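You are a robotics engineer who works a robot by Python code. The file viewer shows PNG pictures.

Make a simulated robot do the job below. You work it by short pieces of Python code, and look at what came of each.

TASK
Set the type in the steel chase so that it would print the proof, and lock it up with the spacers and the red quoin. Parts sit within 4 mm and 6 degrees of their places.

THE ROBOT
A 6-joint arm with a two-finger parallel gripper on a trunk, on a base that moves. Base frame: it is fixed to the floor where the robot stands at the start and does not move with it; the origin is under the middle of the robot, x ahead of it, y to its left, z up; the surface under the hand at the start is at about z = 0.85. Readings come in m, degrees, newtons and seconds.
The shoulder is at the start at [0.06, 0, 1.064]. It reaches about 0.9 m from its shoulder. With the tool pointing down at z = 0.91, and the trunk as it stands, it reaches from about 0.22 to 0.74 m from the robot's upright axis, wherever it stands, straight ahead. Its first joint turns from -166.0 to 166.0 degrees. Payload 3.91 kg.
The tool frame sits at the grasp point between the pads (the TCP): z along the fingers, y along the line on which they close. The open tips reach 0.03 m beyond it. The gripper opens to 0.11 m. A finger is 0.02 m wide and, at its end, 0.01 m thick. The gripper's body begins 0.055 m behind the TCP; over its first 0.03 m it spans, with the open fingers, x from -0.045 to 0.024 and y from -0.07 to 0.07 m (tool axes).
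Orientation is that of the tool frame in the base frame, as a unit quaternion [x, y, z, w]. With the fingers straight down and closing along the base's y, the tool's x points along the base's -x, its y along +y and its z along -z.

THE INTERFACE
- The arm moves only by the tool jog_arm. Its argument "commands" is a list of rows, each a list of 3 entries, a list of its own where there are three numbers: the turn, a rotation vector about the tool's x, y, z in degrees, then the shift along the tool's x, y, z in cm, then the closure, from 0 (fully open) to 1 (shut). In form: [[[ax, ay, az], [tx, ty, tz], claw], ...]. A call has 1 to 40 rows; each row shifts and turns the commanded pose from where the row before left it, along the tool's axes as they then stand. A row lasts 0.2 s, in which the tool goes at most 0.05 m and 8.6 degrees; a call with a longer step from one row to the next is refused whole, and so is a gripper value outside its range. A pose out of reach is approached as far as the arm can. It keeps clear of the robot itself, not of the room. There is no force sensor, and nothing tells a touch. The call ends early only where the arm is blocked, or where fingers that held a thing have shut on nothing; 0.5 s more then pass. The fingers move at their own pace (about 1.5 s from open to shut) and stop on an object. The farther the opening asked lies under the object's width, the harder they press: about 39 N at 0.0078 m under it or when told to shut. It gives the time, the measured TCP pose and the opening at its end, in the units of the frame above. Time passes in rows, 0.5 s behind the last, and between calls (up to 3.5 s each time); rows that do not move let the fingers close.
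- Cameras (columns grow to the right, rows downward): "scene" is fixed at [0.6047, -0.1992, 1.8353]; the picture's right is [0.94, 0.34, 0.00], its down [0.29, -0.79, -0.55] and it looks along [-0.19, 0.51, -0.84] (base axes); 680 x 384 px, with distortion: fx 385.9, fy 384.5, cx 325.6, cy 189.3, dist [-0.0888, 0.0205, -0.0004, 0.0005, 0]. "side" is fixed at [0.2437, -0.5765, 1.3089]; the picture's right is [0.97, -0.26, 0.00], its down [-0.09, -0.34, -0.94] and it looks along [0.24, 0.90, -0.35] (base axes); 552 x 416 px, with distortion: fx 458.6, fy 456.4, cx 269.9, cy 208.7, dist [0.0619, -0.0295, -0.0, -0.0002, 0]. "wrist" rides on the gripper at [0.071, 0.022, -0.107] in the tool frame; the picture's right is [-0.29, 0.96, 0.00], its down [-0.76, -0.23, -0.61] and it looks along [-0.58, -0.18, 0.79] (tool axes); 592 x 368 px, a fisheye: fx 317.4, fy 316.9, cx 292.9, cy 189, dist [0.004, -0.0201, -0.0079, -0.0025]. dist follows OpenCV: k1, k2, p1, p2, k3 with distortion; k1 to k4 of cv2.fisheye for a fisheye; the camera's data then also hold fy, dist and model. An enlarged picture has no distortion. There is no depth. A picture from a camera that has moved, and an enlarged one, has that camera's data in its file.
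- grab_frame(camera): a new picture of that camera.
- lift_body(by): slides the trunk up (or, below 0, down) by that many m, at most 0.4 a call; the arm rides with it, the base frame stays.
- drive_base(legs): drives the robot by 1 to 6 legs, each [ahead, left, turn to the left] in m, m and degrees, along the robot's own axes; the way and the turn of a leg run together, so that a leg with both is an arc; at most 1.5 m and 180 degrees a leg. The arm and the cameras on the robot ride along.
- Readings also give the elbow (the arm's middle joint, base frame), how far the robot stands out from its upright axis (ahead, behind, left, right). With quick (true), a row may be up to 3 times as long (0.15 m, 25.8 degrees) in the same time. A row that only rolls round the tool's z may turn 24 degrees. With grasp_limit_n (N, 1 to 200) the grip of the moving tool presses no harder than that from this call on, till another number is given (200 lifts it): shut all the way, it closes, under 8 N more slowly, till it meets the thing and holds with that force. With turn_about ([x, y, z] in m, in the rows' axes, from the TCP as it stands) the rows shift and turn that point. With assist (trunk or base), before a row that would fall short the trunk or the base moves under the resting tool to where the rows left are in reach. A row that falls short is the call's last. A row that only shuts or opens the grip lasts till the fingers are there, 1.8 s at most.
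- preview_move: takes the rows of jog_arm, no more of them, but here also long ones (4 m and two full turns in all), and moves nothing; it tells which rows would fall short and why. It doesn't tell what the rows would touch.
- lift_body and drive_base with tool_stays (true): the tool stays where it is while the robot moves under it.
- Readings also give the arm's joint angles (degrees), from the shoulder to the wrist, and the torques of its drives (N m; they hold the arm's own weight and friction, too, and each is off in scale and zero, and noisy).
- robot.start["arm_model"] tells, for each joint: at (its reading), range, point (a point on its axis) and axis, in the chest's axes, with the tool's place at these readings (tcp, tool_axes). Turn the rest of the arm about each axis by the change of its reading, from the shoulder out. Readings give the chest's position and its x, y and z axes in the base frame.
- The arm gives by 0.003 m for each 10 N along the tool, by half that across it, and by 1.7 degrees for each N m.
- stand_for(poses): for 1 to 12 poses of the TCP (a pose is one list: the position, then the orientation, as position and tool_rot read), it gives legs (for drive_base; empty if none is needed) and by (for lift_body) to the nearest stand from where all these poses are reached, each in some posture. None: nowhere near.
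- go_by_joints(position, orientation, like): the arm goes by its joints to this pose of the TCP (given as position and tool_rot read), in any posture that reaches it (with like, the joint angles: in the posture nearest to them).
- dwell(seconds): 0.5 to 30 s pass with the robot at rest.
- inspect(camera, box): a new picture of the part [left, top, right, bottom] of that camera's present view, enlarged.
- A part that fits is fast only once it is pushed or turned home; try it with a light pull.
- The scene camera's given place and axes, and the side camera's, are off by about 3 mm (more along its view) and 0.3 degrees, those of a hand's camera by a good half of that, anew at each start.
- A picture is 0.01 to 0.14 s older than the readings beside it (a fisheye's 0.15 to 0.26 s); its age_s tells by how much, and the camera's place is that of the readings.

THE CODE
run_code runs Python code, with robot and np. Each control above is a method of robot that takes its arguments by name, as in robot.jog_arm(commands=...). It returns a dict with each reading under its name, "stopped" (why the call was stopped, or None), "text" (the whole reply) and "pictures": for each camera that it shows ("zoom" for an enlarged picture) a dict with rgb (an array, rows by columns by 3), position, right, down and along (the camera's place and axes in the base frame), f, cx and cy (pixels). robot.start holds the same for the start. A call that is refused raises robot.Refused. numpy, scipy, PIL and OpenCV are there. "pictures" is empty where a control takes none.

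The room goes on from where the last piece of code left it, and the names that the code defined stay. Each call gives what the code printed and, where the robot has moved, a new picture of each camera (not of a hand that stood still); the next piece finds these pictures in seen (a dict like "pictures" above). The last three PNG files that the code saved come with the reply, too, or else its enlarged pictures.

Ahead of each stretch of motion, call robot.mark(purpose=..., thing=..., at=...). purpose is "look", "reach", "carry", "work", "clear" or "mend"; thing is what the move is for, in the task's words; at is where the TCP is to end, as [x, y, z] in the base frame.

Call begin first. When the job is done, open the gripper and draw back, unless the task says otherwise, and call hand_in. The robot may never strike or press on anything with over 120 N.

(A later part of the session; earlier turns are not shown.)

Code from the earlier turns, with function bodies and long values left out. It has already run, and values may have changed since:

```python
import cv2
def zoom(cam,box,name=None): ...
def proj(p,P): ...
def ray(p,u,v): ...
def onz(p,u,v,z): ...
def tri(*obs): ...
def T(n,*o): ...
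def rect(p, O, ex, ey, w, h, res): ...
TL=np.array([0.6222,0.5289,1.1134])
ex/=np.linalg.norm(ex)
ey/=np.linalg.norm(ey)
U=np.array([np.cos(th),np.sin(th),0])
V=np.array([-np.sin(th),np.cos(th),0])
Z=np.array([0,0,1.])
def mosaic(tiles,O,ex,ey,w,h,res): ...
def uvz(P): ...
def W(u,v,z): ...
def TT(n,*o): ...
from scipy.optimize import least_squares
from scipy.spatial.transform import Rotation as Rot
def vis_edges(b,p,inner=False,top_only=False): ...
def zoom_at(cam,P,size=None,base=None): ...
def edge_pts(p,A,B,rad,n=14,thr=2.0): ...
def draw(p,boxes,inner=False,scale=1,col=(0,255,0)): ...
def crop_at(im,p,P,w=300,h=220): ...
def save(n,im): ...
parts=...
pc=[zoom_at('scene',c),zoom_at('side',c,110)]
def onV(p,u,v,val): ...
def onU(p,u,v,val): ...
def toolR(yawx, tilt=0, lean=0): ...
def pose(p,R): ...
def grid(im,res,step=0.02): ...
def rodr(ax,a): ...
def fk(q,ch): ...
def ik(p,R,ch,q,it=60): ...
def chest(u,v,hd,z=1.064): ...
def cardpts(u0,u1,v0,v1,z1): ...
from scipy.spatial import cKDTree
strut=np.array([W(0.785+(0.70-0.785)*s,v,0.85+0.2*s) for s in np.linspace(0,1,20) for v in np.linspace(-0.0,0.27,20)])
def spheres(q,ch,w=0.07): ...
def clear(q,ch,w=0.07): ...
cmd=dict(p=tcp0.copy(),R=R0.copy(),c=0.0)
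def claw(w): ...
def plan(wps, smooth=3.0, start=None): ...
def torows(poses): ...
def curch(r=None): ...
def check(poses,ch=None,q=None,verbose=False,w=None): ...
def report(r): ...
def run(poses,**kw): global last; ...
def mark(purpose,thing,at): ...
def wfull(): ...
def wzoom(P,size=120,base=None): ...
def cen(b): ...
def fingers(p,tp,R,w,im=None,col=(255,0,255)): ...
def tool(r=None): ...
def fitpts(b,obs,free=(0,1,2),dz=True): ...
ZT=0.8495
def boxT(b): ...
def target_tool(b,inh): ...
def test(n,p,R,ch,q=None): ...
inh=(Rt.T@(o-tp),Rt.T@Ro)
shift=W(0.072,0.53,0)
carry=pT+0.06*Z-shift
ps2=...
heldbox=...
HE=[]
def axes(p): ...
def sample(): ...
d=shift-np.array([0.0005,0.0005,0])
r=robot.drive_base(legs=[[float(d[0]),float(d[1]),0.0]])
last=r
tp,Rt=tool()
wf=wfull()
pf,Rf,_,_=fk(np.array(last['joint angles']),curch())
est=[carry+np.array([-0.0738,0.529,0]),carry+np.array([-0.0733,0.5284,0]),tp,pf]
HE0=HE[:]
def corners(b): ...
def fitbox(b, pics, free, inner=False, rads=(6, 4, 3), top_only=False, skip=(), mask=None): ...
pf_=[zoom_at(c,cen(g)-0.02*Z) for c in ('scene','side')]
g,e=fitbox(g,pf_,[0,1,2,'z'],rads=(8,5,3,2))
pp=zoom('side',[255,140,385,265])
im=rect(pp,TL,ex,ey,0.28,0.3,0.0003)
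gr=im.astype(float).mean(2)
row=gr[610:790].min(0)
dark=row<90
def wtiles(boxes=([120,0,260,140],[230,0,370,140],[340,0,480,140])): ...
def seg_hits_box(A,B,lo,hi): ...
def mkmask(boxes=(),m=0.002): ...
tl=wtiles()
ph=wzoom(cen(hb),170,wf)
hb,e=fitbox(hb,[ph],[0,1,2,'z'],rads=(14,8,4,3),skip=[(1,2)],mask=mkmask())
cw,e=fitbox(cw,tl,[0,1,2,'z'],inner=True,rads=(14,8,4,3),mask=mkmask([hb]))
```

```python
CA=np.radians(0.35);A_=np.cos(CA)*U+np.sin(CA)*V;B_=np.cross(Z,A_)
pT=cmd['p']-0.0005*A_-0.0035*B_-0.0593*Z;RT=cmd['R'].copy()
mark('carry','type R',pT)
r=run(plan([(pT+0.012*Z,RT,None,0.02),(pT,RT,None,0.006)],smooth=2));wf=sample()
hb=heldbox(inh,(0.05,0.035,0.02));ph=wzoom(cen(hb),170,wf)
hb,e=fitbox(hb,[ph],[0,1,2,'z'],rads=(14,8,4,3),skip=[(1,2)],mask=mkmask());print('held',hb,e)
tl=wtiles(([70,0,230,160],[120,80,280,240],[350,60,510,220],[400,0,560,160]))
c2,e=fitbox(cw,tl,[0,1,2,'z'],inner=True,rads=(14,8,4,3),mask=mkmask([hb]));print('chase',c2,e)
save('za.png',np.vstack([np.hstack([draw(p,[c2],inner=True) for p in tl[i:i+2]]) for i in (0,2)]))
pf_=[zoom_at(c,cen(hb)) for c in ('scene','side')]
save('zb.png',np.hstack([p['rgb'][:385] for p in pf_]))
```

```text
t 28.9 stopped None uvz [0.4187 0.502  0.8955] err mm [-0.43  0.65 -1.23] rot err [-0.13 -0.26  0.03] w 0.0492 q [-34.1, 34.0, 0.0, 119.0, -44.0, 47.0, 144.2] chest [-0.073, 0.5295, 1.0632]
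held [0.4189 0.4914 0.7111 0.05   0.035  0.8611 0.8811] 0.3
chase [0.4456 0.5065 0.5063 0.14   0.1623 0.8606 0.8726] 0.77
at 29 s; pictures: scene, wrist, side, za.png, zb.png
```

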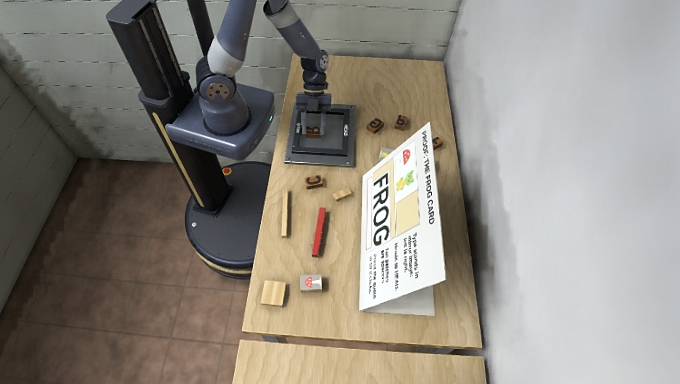

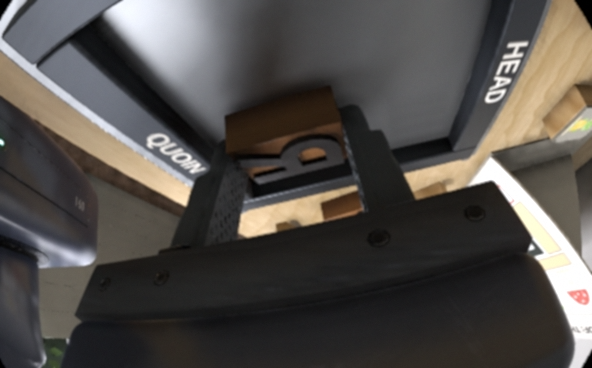

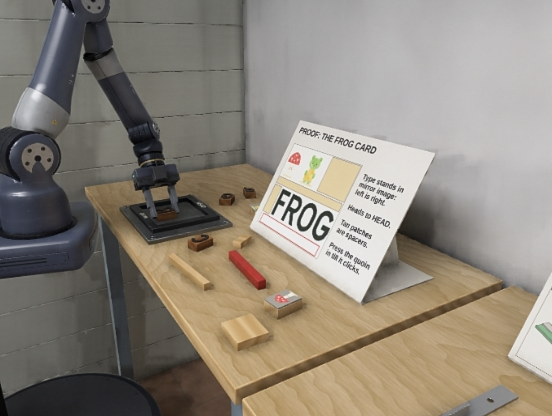

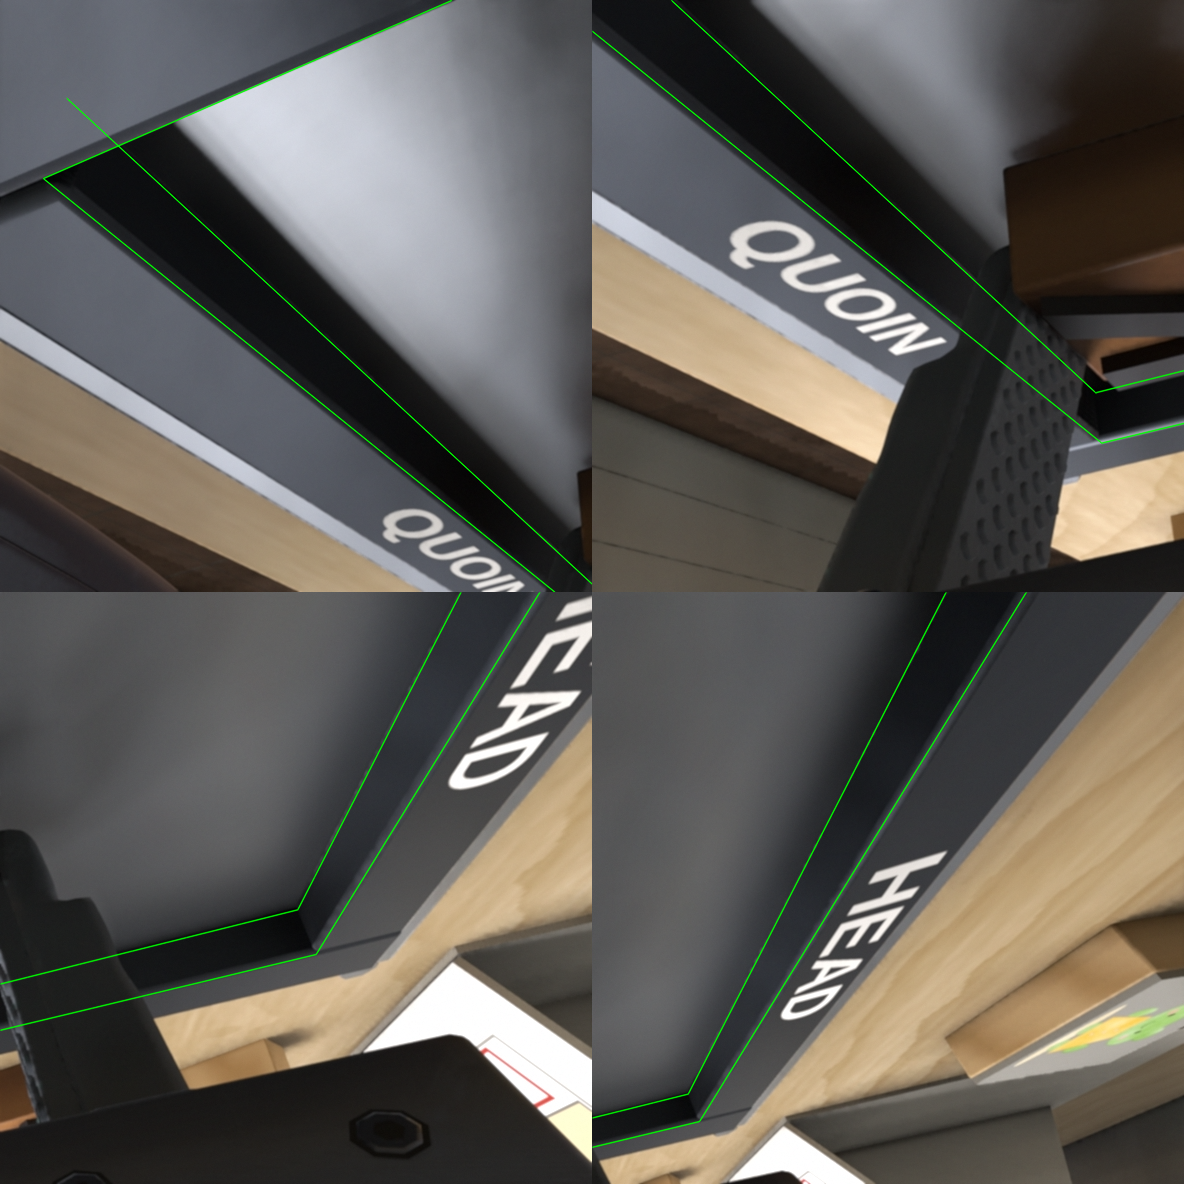

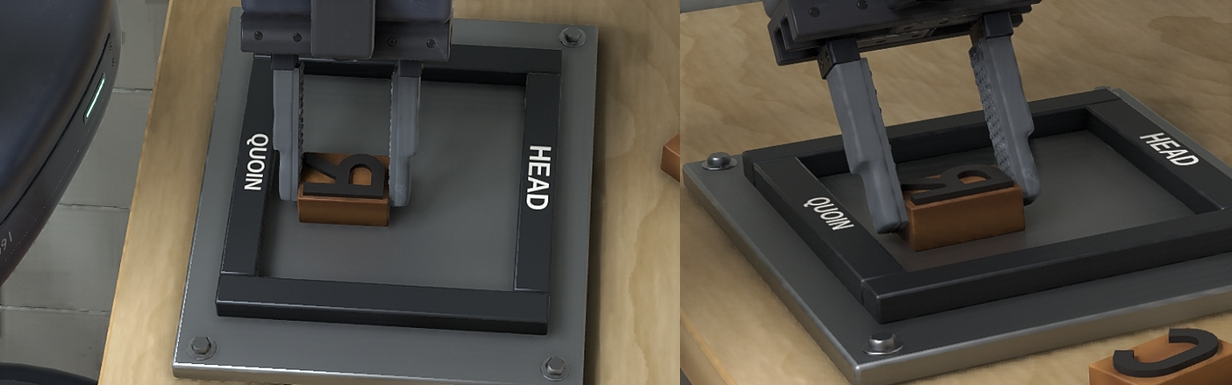

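```python
OFF=np.array([-0.001,-0.005,0.002])
def cam2rob(b):
    b=np.array(b,float);b[0]+=OFF[0];b[1]+=OFF[1];b[5:7]+=OFF[2];return b
def rob2cam(b):
    b=np.array(b,float);b[0]-=OFF[0];b[1]-=OFF[1];b[5:7]-=OFF[2];return b
def go(ps,**kw):
    check(ps)
    t=robot.preview_move(commands=torows(ps[:40]))['text']
    if not t.startswith('every'): print(t);raise RuntimeError('preview')
    return run(ps,**kw)
bG=cam2rob(parts['G']);bG[3:7]=[0.05,0.036,ZT,ZT+0.02]
RG=toolR(bG[2]+90);gG=W(bG[0],bG[1],ZT+0.006+0.03+0.001)
up=pT+0.035*Z
mark('clear','type R',up)
r=run([(pT,RT,claw(0.057))])
mark('reach','type G',gG)
ps=plan([(up,RT,None,0.018),(W(0.52,0.52,0.96),toolR(112,-14),claw(0.07),0.04),(gG+0.05*Z,RG,None,0.035)])
r=go(ps);wf=sample()
ph=wzoom(cen(bG),150,wf)
b3,e=fitbox(bG,[ph],[0,1,2,'z'],rads=(14,8,4,3),mask=mkmask(),skip=[(1,2)]);print(b3,e)
tp,Rt=tool();save('za.png',fingers(ph,tp,Rt,last['gripper_width'],draw(ph,[b3])))
```

```text
t 29.5 stopped None uvz [0.4183 0.5015 0.8953] err mm [-0.76  0.22 -1.43] rot err [-0.1  -0.24  0.1 ] w 0.0569 q [-34.0, 34.1, 0.0, 119.1, -44.0, 46.9, 144.2] chest [-0.073, 0.5294, 1.0632]
13 rows; ik err 0.0 qmin [-34.  26.   0.  78. -43.  47.  44.] qmax [-20.  44.   0. 119.   0.  58. 143.] dq 14.0 {'card': (0.163, 'body', 11), 'card2': (0.806, 'body', 11), 'wall': (0.23, 'body', 12), 'table': (0.063, 'cam', 0)}
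t 33.2 stopped None uvz [0.6269 0.5498 0.9358] err mm [ 0.82  0.42 -0.7 ] rot err [ 0.05 -0.15  0.11] w 0.0684 q [-19.7, 43.7, 0.0, 78.8, -0.1, 57.1, 44.1] chest [-0.0725, 0.5306, 1.065]
[ 0.6245  0.5483 50.2079  0.05    0.036   0.8513  0.8713] 0.24
at 33 s; pictures: scene, wrist, side, za.png
```

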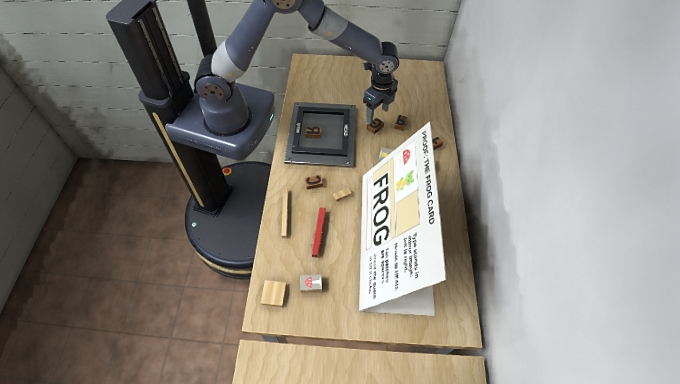

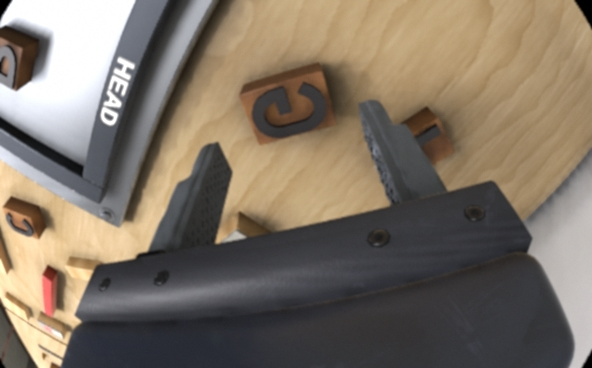

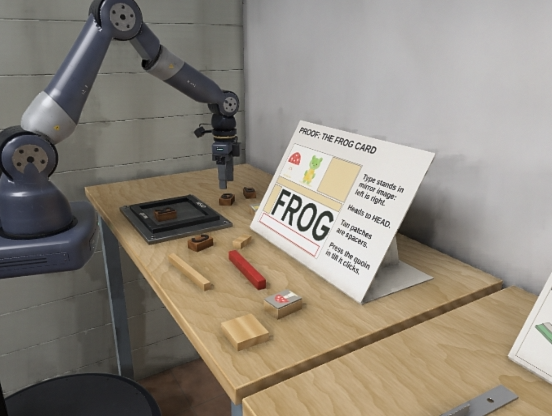

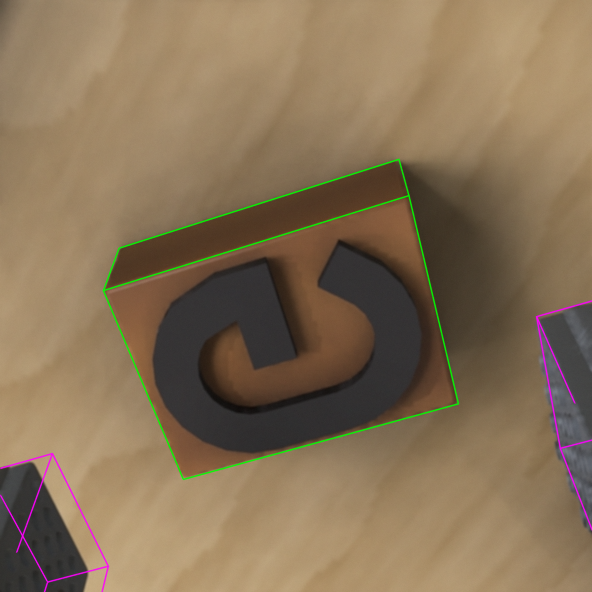

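```python
S=HE0+HE
hp=np.array([s['Rt'].T@(s['cp']-s['tp']) for s in S]);print(hp.mean(0),hp.std(0))
hR=Rot.from_matrix(np.array([s['Rt'].T@s['cR'] for s in S])).mean().as_matrix();print(hR.T)
hP=np.array([0.0712,0.0218+0.0006,-0.1072])
def fixw(p,wf):
    q={k:v for k,v in p.items() if k!='_g'}
    M=cmd['R']@hR@Rot.from_matrix(axes(wf)).as_matrix().T@axes(p)
    q.update(position=cmd['p']+cmd['R']@hP,right=M[:,0],down=M[:,1],along=M[:,2]);return q
def wz(P,size,wf): return fixw(wzoom(P,size,wf),wf)
b4,e=fitbox(bG,[fixw(ph,wf)],[0,1,2,'z'],rads=(14,8,4,3));print(b4,e)
b4,e=fitbox(bG,[fixw(ph,wf)],[0,1,2,3,4],rads=(14,8,4,3));print(b4,e)
pcs=[zoom_at('scene',W(0.448,0.513,0.865)),zoom_at('side',W(0.43,0.5,0.865))]
chC=np.array([0.4475,0.5113,0.3,0.140,0.1623,0.8596,0.8715])
def loc(b,c):
    a=np.radians(c[2]);d=np.array(b[:2])-c[:2]
    return np.round([1000*(d[0]*np.cos(a)+d[1]*np.sin(a)),1000*(-d[0]*np.sin(a)+d[1]*np.cos(a)),(b[2]-c[2]+180)%360-180,1000*(b[5]-c[5])],2)
def unloc(c,a,b,dims,h=0):
    t=np.radians(c[2]);return np.array([c[0]+(a*np.cos(t)-b*np.sin(t))/1000,c[1]+(a*np.sin(t)+b*np.cos(t))/1000,c[2],dims[0],dims[1],c[5]+h/1000,c[5]+h/1000+dims[2]])
g,e=fitbox(unloc(chC,-27,-15,(0.05,0.035,0.02)),pcs,[0,1,2,'z'],rads=(4,3,2),skip=[(3,0)]);print('R',loc(g,chC),e)
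gG=W(0.6252,0.5488,ZT+0.006+0.03+0.001)
r=go(plan([(gG,RG,None,0.018)],smooth=2)+[(gG,RG,1.0)],grasp_limit_n=25);wf=sample()
ph=wz(cen(bG),190,wf)
b3,e=fitbox(bG,[ph],[0,1,2,'z'],rads=(14,8,4,3),mask=mkmask(),skip=[(1,2)]);print(b3,e)
def inhand(b):
    o,Ro=boxT(b);return (cmd['R'].T@(o-cmd['p']),cmd['R'].T@Ro)
inh=inhand(b3);print(inh)
save('za.png',draw(ph,[b3]))
```

```text
[ 0.0712  0.0211 -0.1068] [0.0004 0.001  0.0011]
[[-0.2896  0.9572 -0.0002]
 [-0.7598 -0.23   -0.6081]
 [-0.5821 -0.1759  0.7939]]
[ 0.6247  0.549  50.1593  0.05    0.036   0.8502  0.8702] 0.27
[ 0.6248  0.5488 50.2172  0.0503  0.036   0.8495  0.8695] 0.25
R [-26.73 -12.94   0.96  -0.58] 0.36
6 rows; ik err 0.0 qmin [-20.  44.   0.  79.   0.  51.  44.] qmax [-19.  49.   0.  80.   0.  57.  44.] dq 2.0 {'card': (0.154, 'body', 4), 'card2': (0.801, 'body', 4), 'wall': (0.23, 'body', 0), 'table': (0.064, 'body', 4)}
t 35.7 stopped None uvz [0.6254 0.549  0.8859] err mm [ 0.17  0.25 -0.6 ] rot err [-0.21 -0.41  0.11] w 0.0488 q [-19.7, 48.7, 0.0, 80.4, -0.3, 50.5, 44.3] chest [-0.0726, 0.5305, 1.0651]
[ 0.6256  0.5492 50.1826  0.05    0.036   0.8501  0.8701] 0.25
(array([-0.    ,  0.0005,  0.0364]), array([[ 0.0029,  1.    ,  0.    ],
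       [ 1.    , -0.0029,  0.    ],
       [ 0.    ,  0.    , -1.    ]]))
at 36 s; pictures: scene, wrist, side, za.png
```

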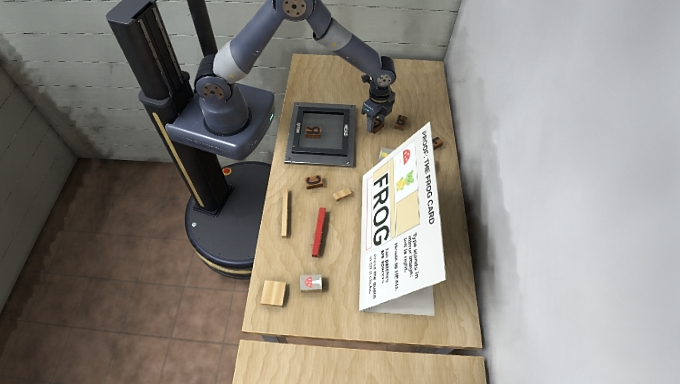

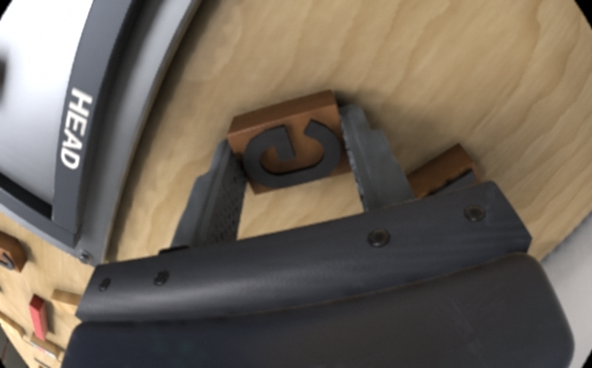

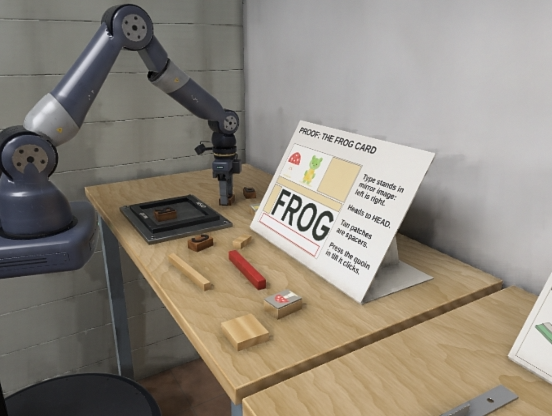

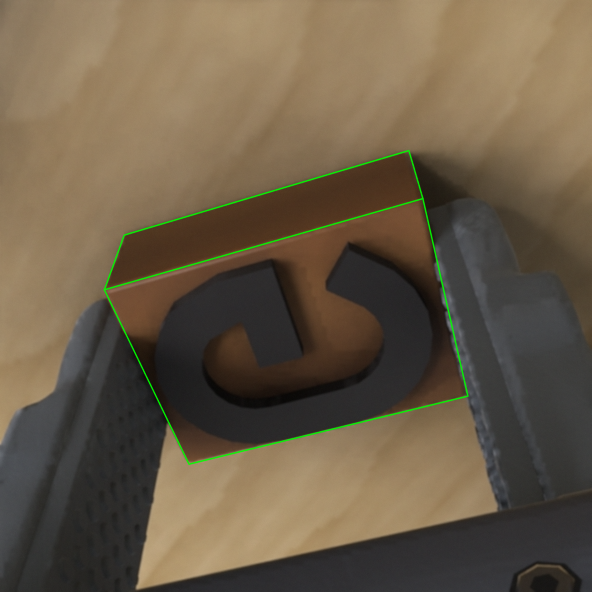

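```python
hP[1]=0.0219;inh=(inh[0]-np.array([0,0.0005,0]),inh[1])
chR=np.array([0.4463,0.5060,0.45,0.140,0.1623,0.862,0.874])
dG=(0.05,0.036,0.02)
pT,RT=target_tool(unloc(chR,-27.2,59.5,dG,3),inh)
mark('carry','type G',pT+0.003*B_-0.003*Z)
r=go(plan([(gG+0.055*Z,RG,None,0.025),(pT+0.04*Z,RT,None,0.04),(pT,RT,None,0.014)]));wf=sample()
def heldc(inh,dims):
    o=uvz(cmd['p']+cmd['R']@inh[0]);h=uvz((cmd['R']@inh[1])[:,0])
    return np.array([o[0],o[1],np.degrees(np.arctan2(h[1],h[0])),dims[0],dims[1],o[2],o[2]+dims[2]])
hb=heldc(inh,dG);ph=wz(cen(hb),190,wf)
hb,e=fitbox(hb,[ph],[0,1,2,'z'],rads=(8,4,3),skip=[(1,2)],mask=mkmask());print('held',hb,e)
tl=[fixw(p,wf) for p in wtiles(([110,60,270,220],[120,120,280,280],[330,0,490,160],[400,40,560,200]))]
c2,e=fitbox(chR,tl,[0,1,2,'z'],inner=True,rads=(14,8,4,3),mask=mkmask([hb]));print('chase',c2,e,loc(hb,c2))
save('za.png',np.vstack([np.hstack([draw(p,[c2],inner=True) for p in tl[i:i+2]]) for i in (0,2)]))
pf_=[zoom_at(c,cen(hb)) for c in ('scene','side')]
l=loc(hb,c2);g,e=fitbox(unloc(chC,l[0],l[1],dG,l[3]),pf_,[0,1,'z'],rads=(4,3,2),skip=[(3,0)]);print('cams',loc(g,chC),e)
save('zb.png',np.hstack([draw(p,[g])[:385] for p in pf_]))
```

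```text
15 rows; ik err 0.0 qmin [-26.  21.   0.  79.  -0.  33.  44.] qmax [-19.  49.   0. 120.   0.  56. 100.] dq 9.0 {'card': (0.155, 'body', 0), 'card2': (0.801, 'body', 0), 'wall': (0.231, 'body', 0), 'table': (0.065, 'body', 0)}
t 38.9 stopped None uvz [0.4178 0.5669 0.9002] err mm [-0.83  1.54 -1.21] rot err [-0.04 -0.32  0.31] w 0.0488 q [-25.9, 26.4, 0.0, 120.6, -0.3, 32.6, 100.0] chest [-0.0728, 0.5309, 1.0638]
held [0.4184 0.5652 0.2417 0.05   0.036  0.8642 0.8842] 0.77
chase [0.4485 0.5039 0.0547 0.14   0.1623 0.8583 0.8703] 0.15 [-30.09  61.4    0.19   5.99]
cams [-28.66  58.72   0.     6.48] 0.72
at 39 s; pictures: scene, wrist, side, za.png, zb.png
```

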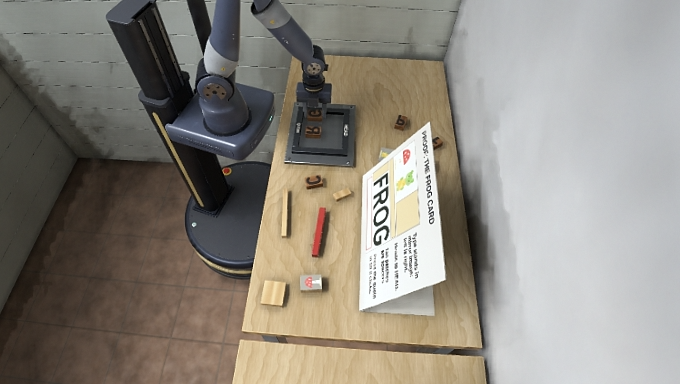

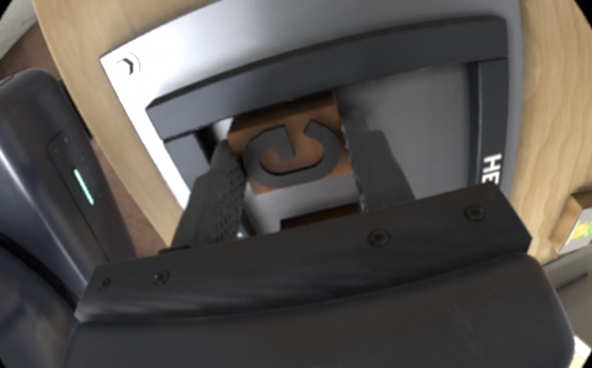

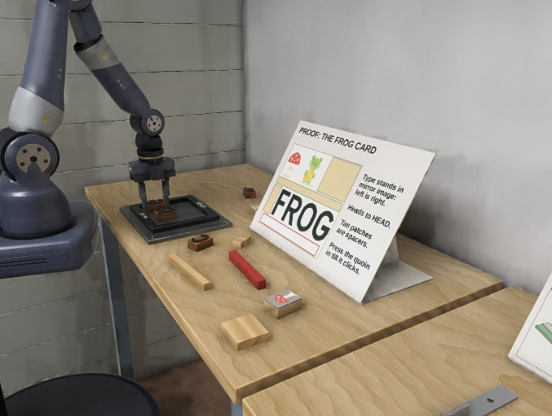

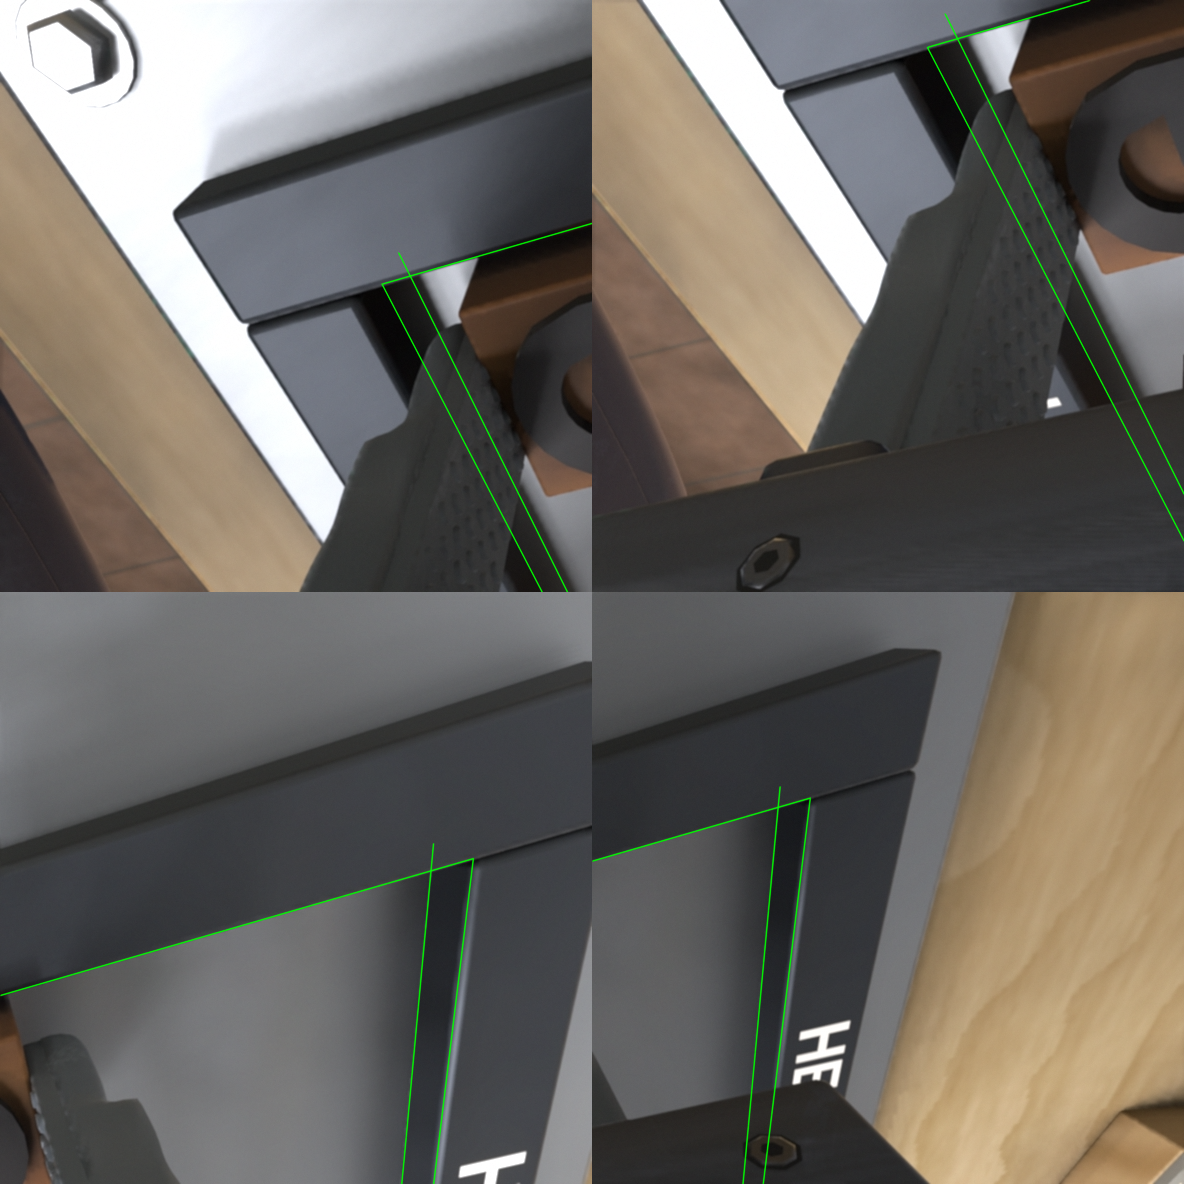

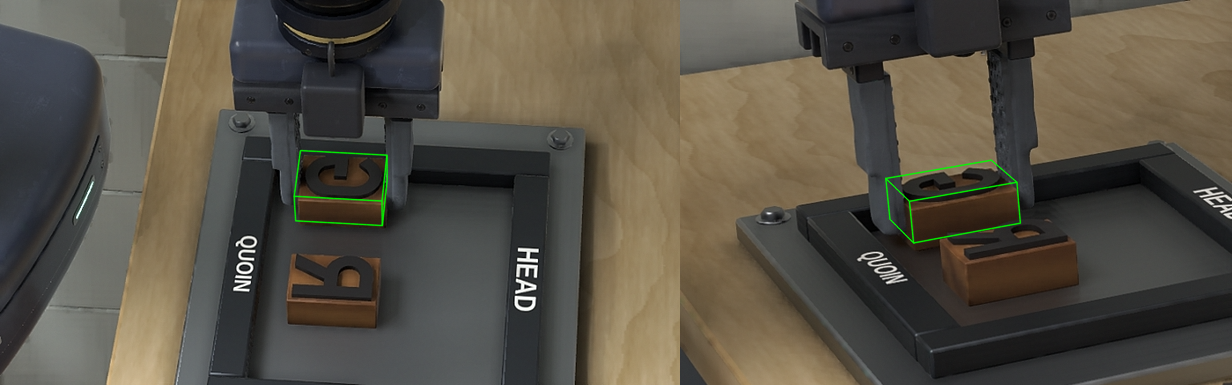

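```python
def chase_edges(c):
    E=[]
    inn=np.array(c,float);out=inn.copy();out[3]+=0.04;out[4]+=0.04
    return inn,out
def bars(c):
    o,R=boxT(c);a,b=c[3]/2,c[4]/2;e=0.0006
    return [(o,R,np.array(lo)+e,np.array(hi)-e) for lo,hi in (((-a-.02,b,0),(a+.02,b+.02,.012)),((-a-.02,-b-.02,0),(a+.02,-b,.012)),((a,-b-.01,0),(a+.02,b+.01,.012)),((-a-.02,-b-.01,0),(-a,b+.01,.012)))]
def fitchase(c,pics,mask,freez=True,rads=(10,6,4),tilt=False):
    c=np.array(c,float)
    def mk(c,x):
        cc=c.copy();cc[:3]+=x[:3]
        if freez: cc[5:7]+=x[3]
        return cc
    for rad in rads:
        obs=[];O=bars(c)
        for p in pics:
            for k,b in enumerate(chase_edges(c)):
                C=corners(b)
                for i,j in vis_edges(b,p,k==0):
                    if abs(i-j)==4: continue
                    A=C[i]-0.14*(C[j]-C[i]);B=C[j]+0.14*(C[j]-C[i])
                    ee=[]
                    for t,q,nr in edge_pts(p,A,B,rad,60,thr=1.2):
                        P=A+(B-A)*t
                        if (P-p['position'])@p['along']>0 and mask(p,P) and not any(seg_hits_box(R.T@(p['position']-o),R.T@(P-o),lo,hi) for o,R,lo,hi in O): ee.append((t*1.28-0.14,q,nr))
                    if ee: obs.append((p,k,i,j,*[np.array([x[m] for x in ee]) for m in range(3)]))
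        def f(x):
            Cs=[corners(b) for b in chase_edges(mk(c,x))]
            return np.concatenate([((proj(p,Cs[k][i]+(Cs[k][j]-Cs[k][i])*t[:,None])-q)*nr).sum(1) for p,k,i,j,t,q,nr in obs])
        r=least_squares(f,np.zeros(3+freez),loss='soft_l1',f_scale=1.0,x_scale=[.001,.001,1,.001][:3+freez]);c=mk(c,r.x)
    n=0;det={}
    for p,k,i,j,t,q,nr in obs: det.setdefault((k,i,j),[]).extend(r.fun[n:n+len(t)]);n+=len(t)
    return c,{k:(len(v),round(float(np.median(v)),1)) for k,v in det.items()}
def drawch(p,c,extra=()):
    q=dict(p);a,b=chase_edges(c);q['rgb']=draw(p,[b]);q['rgb']=draw(q,extra,col=(255,0,255));return draw(q,[a],inner=True)
hb=heldc(inh,dG)
c2,det=fitchase(chR,tl,mkmask([hb]));print(c2,det,loc(hb,c2))
save('za.png',np.vstack([np.hstack([drawch(p,c2,[hb]) for p in tl[i:i+2]]) for i in (0,2)]))
c3,det=fitchase(chC,pc,lambda p,P:True,rads=(3,2));print(c3,det)
g,e=fitbox(unloc(chC,-28,60,dG,2),pf_,[0,1,'z'],rads=(4,3,2),skip=[(3,0)],mask=lambda p,P:True);print('cams',loc(g,c3),e)
save('zb.png',cv2.resize(np.hstack([crop_at(draw(p,[g]),p,cen(g),240,200) for p in pf_]),None,fx=2.5,fy=2.5,interpolation=cv2.INTER_CUBIC))
```

```text
[0.4459 0.505  0.057  0.14   0.1623 0.8626 0.8746] {(0, 2, 3): (6, -0.8), (0, 3, 0): (75, 2.4), (0, 6, 7): (6, 3.5), (1, 2, 3): (25, 0.6), (1, 3, 0): (66, -1.6), (1, 7, 4): (69, -0.0), (0, 0, 1): (40, 0.4), (0, 4, 5): (46, 1.4), (1, 0, 1): (32, -2.7)} [-27.26  60.32   0.39   2.38]
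[0.4476 0.5113 0.2257 0.14   0.1623 0.8596 0.8715] {(0, 0, 1): (119, -0.0), (0, 1, 2): (120, -0.2), (0, 2, 3): (119, 0.6), (0, 3, 0): (120, -0.2), (0, 6, 7): (55, -0.7), (0, 7, 4): (117, 0.3), (1, 0, 1): (114, -0.3), (1, 1, 2): (120, 0.2), (1, 2, 3): (117, -0.7), (1, 3, 0): (120, 0.0), (1, 5, 6): (120, -0.3), (0, 4, 5): (50, 0.5), (1, 6, 7): (60, -0.2)}
cams [-28.71  59.27   0.07   2.95] 0.68
at 39 s; pictures: za.png, zb.png
```

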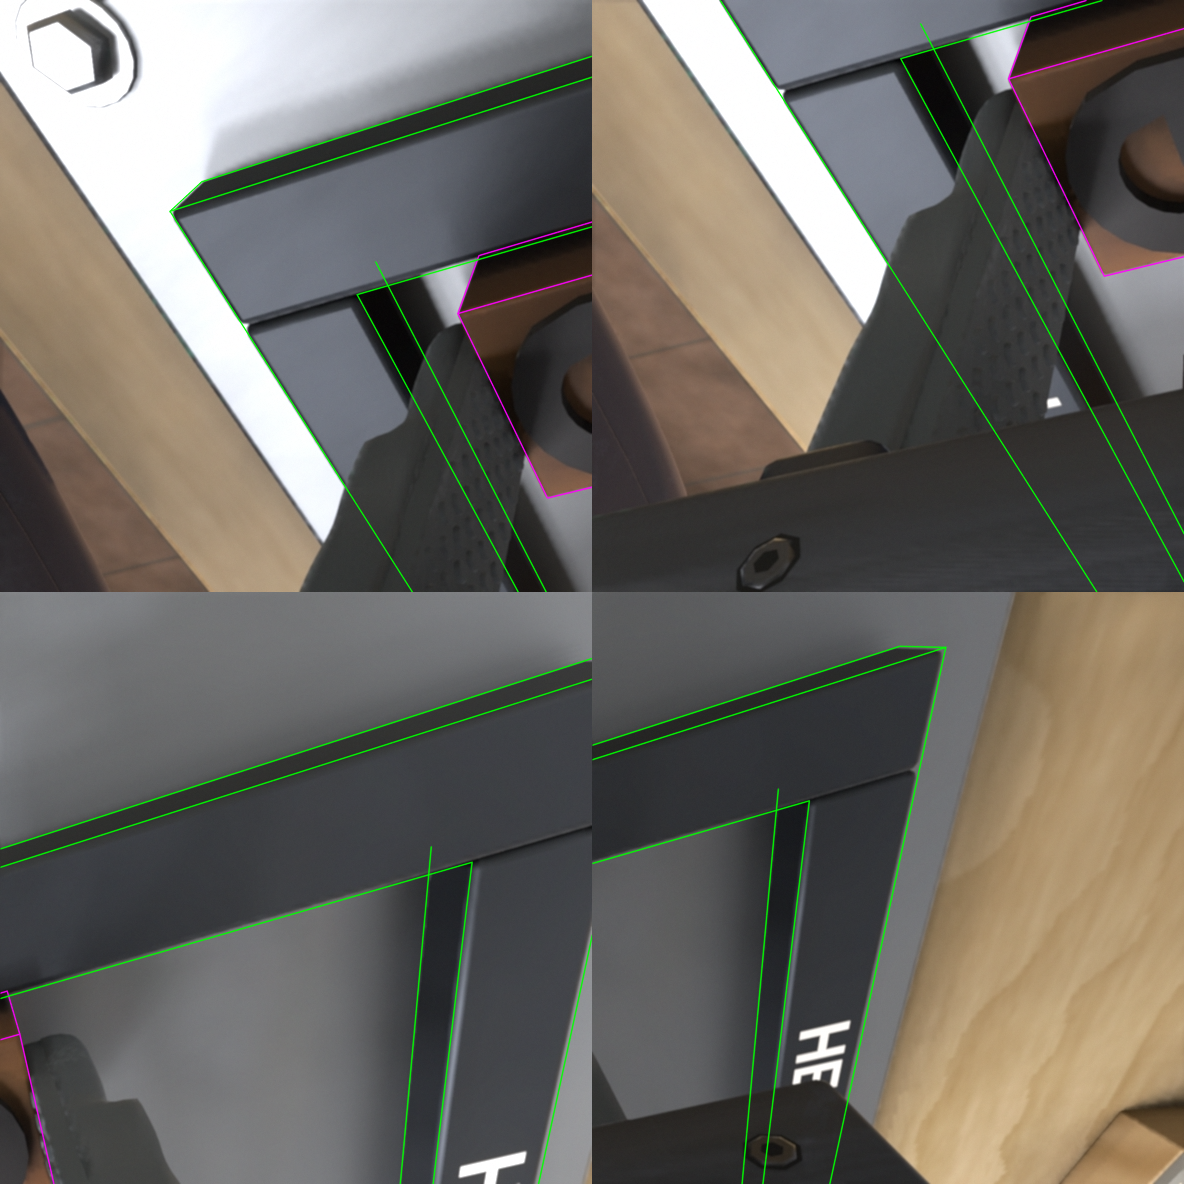

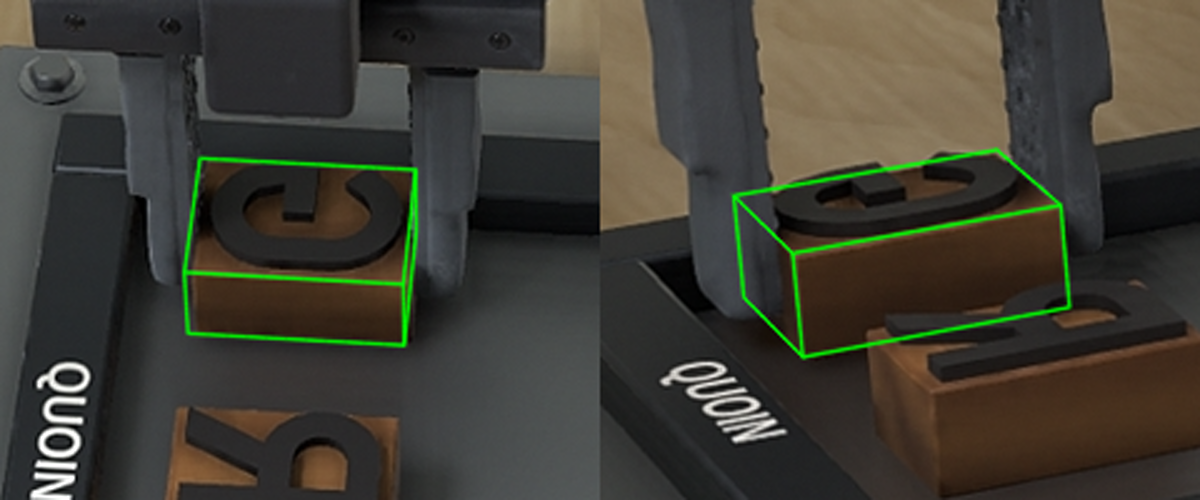

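```python
chR=np.array([0.4460,0.5054,0.2,0.140,0.1623,0.8623,0.8743])
pT=cmd['p']+0.0028*B_-0.0024*Z;RT=rodr(Z,np.radians(-0.25))@cmd['R']
r=run(plan([(pT,RT,None,0.004)],smooth=1))
mark('clear','type G',pT+0.035*Z)
r=run([(pT,RT,claw(0.056))]);wf=sample()
p=zoom('wrist',[470,0,592,122]);M=HE[0]['cR']@axes(wf).T@axes(p);p.update(position=HE[0]['cp'],right=M[:,0],down=M[:,1],along=M[:,2])
print('O',[uvz(onz(p,u,v,0.8495))[:2] for u,v in ((400,484),(482,419),(571,390))],[uvz(onz(p,u,v,0.8695))[:2] for u,v in ((417,502),(503,437))])
print('frog',[uvz(onz(p,u,v,0.8495))[:2] for u,v in ((206,521),(281,446),(374,431))],[uvz(onz(p,u,v,0.873))[:2] for u,v in ((221,543),(299,470),(391,455))])
print('card foot',uvz(onz(p,366,514,0.851)),uvz(onz(p,122,577,0.851)))
```

```text
t 39.5 stopped None uvz [0.4184 0.5675 0.8987] err mm [-0.22 -0.6  -0.31] rot err [-0.2  -0.3   0.15] w 0.0488 q [-26.3, 26.8, 0.0, 120.5, -0.4, 32.3, 101.0] chest [-0.0728, 0.5308, 1.0639]
t 41.3 stopped None uvz [0.4177 0.5679 0.896 ] err mm [-0.93 -0.19 -3.01] rot err [-0.2  -0.3   0.15] w 0.0561 q [-26.3, 27.0, 0.0, 120.5, -0.4, 32.2, 101.0] chest [-0.0728, 0.5308, 1.0638]
O [array([0.7795, 0.3663]), array([0.7748, 0.4147]), array([0.8131, 0.4179])] [array([0.7756, 0.3688]), array([0.7663, 0.4195])]
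frog [array([0.635 , 0.3874]), array([0.6459, 0.443 ]), array([0.7027, 0.4323])] [array([0.6334, 0.3897]), array([0.6403, 0.4469]), array([0.6931, 0.437 ])]
card foot [0.7835 0.3367 0.851 ] [0.5898 0.337  0.851 ]
at 41 s; pictures: scene, wrist, side, 183_zoom.png
```

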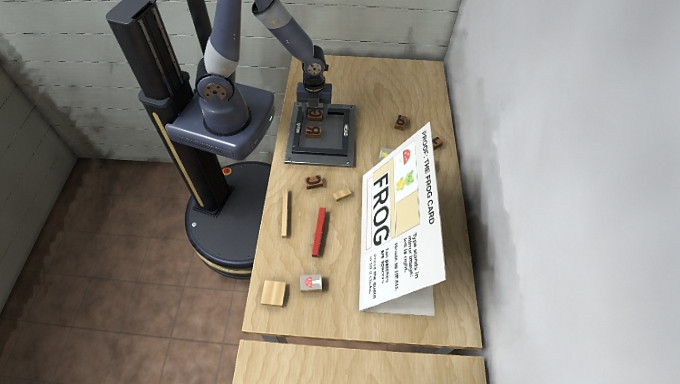

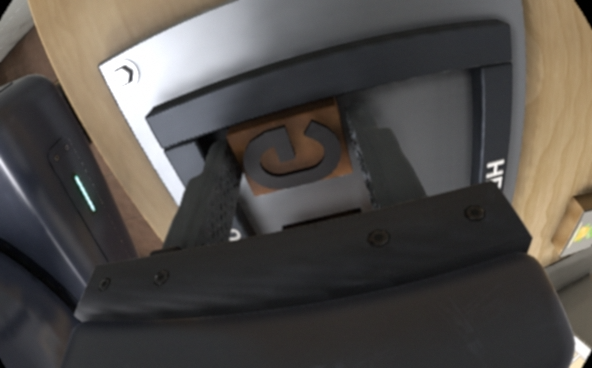

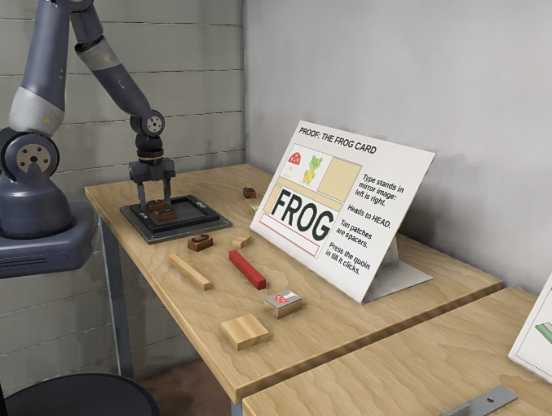

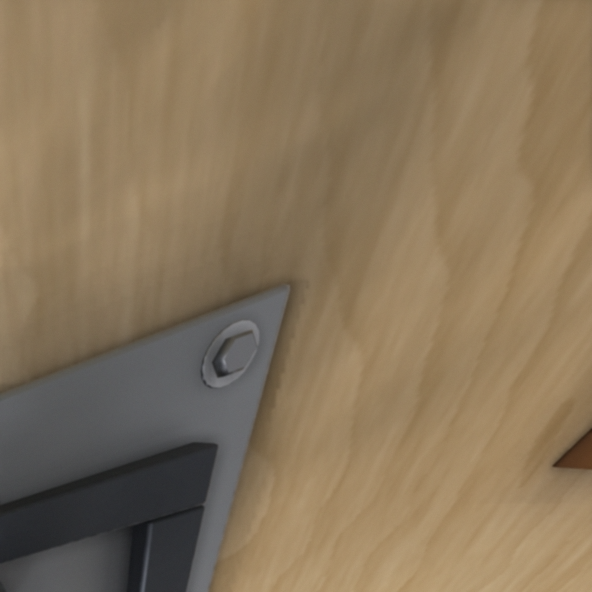

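```python
KD1=cKDTree(np.vstack([cardpts(0.588,0.742,-0.083,0.339,1.118),strut]))
bO=np.array([0.796,0.392,95,0.05,0.038,ZT,ZT+0.02])
RO=toolR(185);gO=W(bO[0],bO[1],ZT+0.037)
ps=plan([(pT+0.04*Z,RT,None,0.02),(W(0.63,0.475,0.96),RO,claw(0.07),0.04),(W(0.745,0.44,0.95),RO,None,0.035),(W(0.793,0.402,0.93),RO,None,0.022)])
ps2=plan([(gO,RO,None,0.015)],start=dict(p=ps[-1][0],R=RO,c=claw(0.07)));check(ps+ps2)
print(robot.preview_move(commands=torows(ps+ps2))['text'])
mark('reach','type O',gO)
r=go(ps);wf=sample()
ph=wz(cen(bO),150,wf)
b3,e=fitbox(bO,[ph],[0,1,2],rads=(25,14,8,4,3),mask=mkmask());b3,e=fitbox(b3,[ph],[0,1,2,3,4],rads=(4,3),mask=mkmask());print(b3,e)
save('za.png',draw(ph,[b3]))
```

```text
29 rows; ik err 0.0 qmin [-26.  21.   0.  20.   0.  33. -15.] qmax [ -5.  78.   0. 120.   0.  85. 100.] dq 10.0 {'card': (0.02, 'fore', 27), 'card2': (0.625, 'body', 27), 'wall': (0.06, 'box', 27), 'table': (0.063, 'body', 28)}
every row is in reach
23 rows; ik err 0.0 qmin [-26.  21.   0.  21.   0.  33. -15.] qmax [ -6.  74.   0. 120.   0.  85. 100.] dq 10.0 {'card': (0.03, 'fore', 22), 'card2': (0.634, 'body', 22), 'wall': (0.063, 'box', 22), 'table': (0.077, 'body', 0)}
t 47.1 stopped None uvz [0.7931 0.4025 0.9296] err mm [ 0.11  0.49 -0.4 ] rot err [ 0.1  -0.12  0.01] w 0.0694 q [-6.0, 73.4, 0.0, 21.9, 0.1, 84.4, -14.6] chest [-0.0712, 0.5294, 1.065]
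[ 0.794   0.3931 96.12    0.0499  0.0379  0.8495  0.8695] 0.44
at 47 s; pictures: scene, wrist, side, za.png
```

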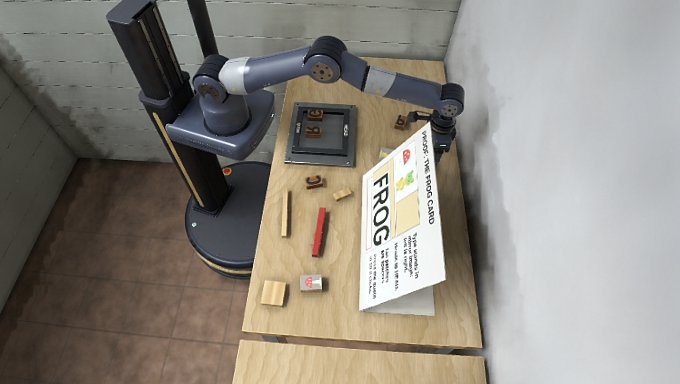

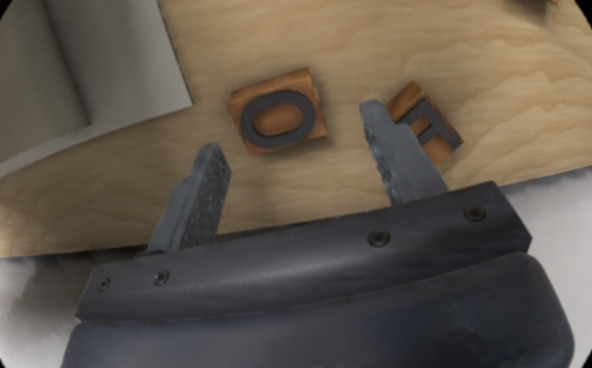

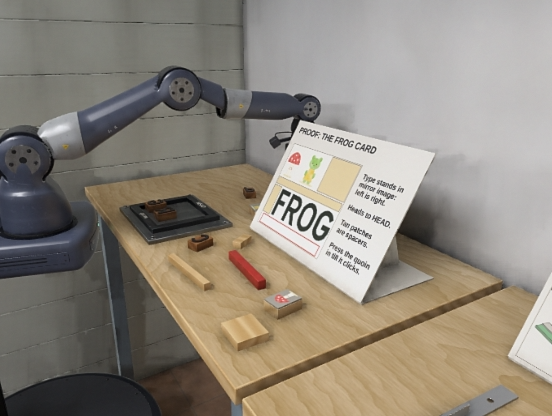

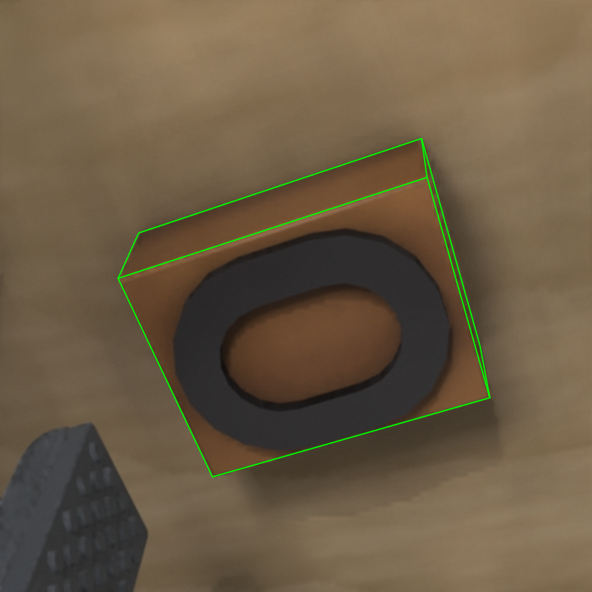

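```python
bO=b3.copy();bO[3:5]=[0.05,0.038]
bF=np.array([0.8205,0.483,215,0.05,0.029,ZT,ZT+0.02]);pF=wz(cen(bF),130,wf)
bF,e=fitbox(bF,[pF],[0,1,2],rads=(20,12,8,4,3),mask=mkmask());print('F',bF,e)
def chase_view(name='zb.png',z=0.8796,boxes=()):
    ps_=[zoom_at('scene',W(0.448,0.513,0.87)),zoom_at('side',W(0.44,0.505,0.87))]
    p=ps_[0];res=0.00025
    t=np.radians(chC[2]);a=np.cos(t)*U+np.sin(t)*V;b=np.cross(Z,a)
    im=rect(p,W(chC[0],chC[1],z)+0.1*a+0.11*b,-b,-a,0.22,0.2,res)
    if name: save(name,grid(im,res,0.01))
    return ps_
chC=c3.copy()
pcs=chase_view()
for n,a,b,d in (('G',-27,63,dG),('R',-27,-14,(0.05,0.035,0.02))):
    g,e=fitbox(unloc(chC,a,b,d),pcs[:1],[0,1,2],rads=(4,3,2),skip=[(3,0)]);print(n,loc(g,chC),e)
RO=toolR(bO[2]+90);gO=W(bO[0],bO[1],ZT+0.037)
r=go(plan([(gO+0.022*Z,RO,None,0.014),(gO,RO,None,0.014)],smooth=2)+[(gO,RO,1.0)],grasp_limit_n=25);wf=sample()
ph=wz(cen(bO),190,wf)
b3,e=fitbox(bO,[ph],[0,1,2,'z'],rads=(14,8,4,3),mask=mkmask(),skip=[(1,2)]);print(b3,e)
inh=inhand(b3);print(inh)
save('za.png',np.hstack([draw(pF,[bF]),draw(ph,[b3])]))
```

```text
F [  0.8197   0.4841 216.917    0.05     0.029    0.8495   0.8695] 0.26
G [-27.1   62.33   0.26   0.  ] 0.31
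R [-26.53 -13.98   1.     0.  ] 0.29
7 rows; ik err 0.0 qmin [ -6.  74.   0.  22.  -0.  81. -16.] qmax [ -5.  77.   0.  22.  -0.  84. -15.] dq 1.0 {'card': (0.02, 'fore', 2), 'card2': (0.626, 'body', 3), 'wall': (0.062, 'box', 2), 'table': (0.064, 'body', 5)}
t 49.8 stopped None uvz [0.7956 0.3941 0.8857] err mm [ 1.56  0.98 -0.8 ] rot err [-0.14 -0.33  0.17] w 0.0488 q [-5.4, 77.0, 0.0, 22.1, 0.0, 80.6, -16.5] chest [-0.0712, 0.5294, 1.065]
[ 0.7944  0.3931 95.9409  0.05    0.038   0.8512  0.8712] 0.17
(array([-0.0004, -0.0001,  0.0353]), array([[-0.0031,  1.    ,  0.    ],
       [ 1.    ,  0.0031,  0.    ],
       [ 0.    ,  0.    , -1.    ]]))
at 50 s; pictures: scene, wrist, side, zb.png, za.png
```

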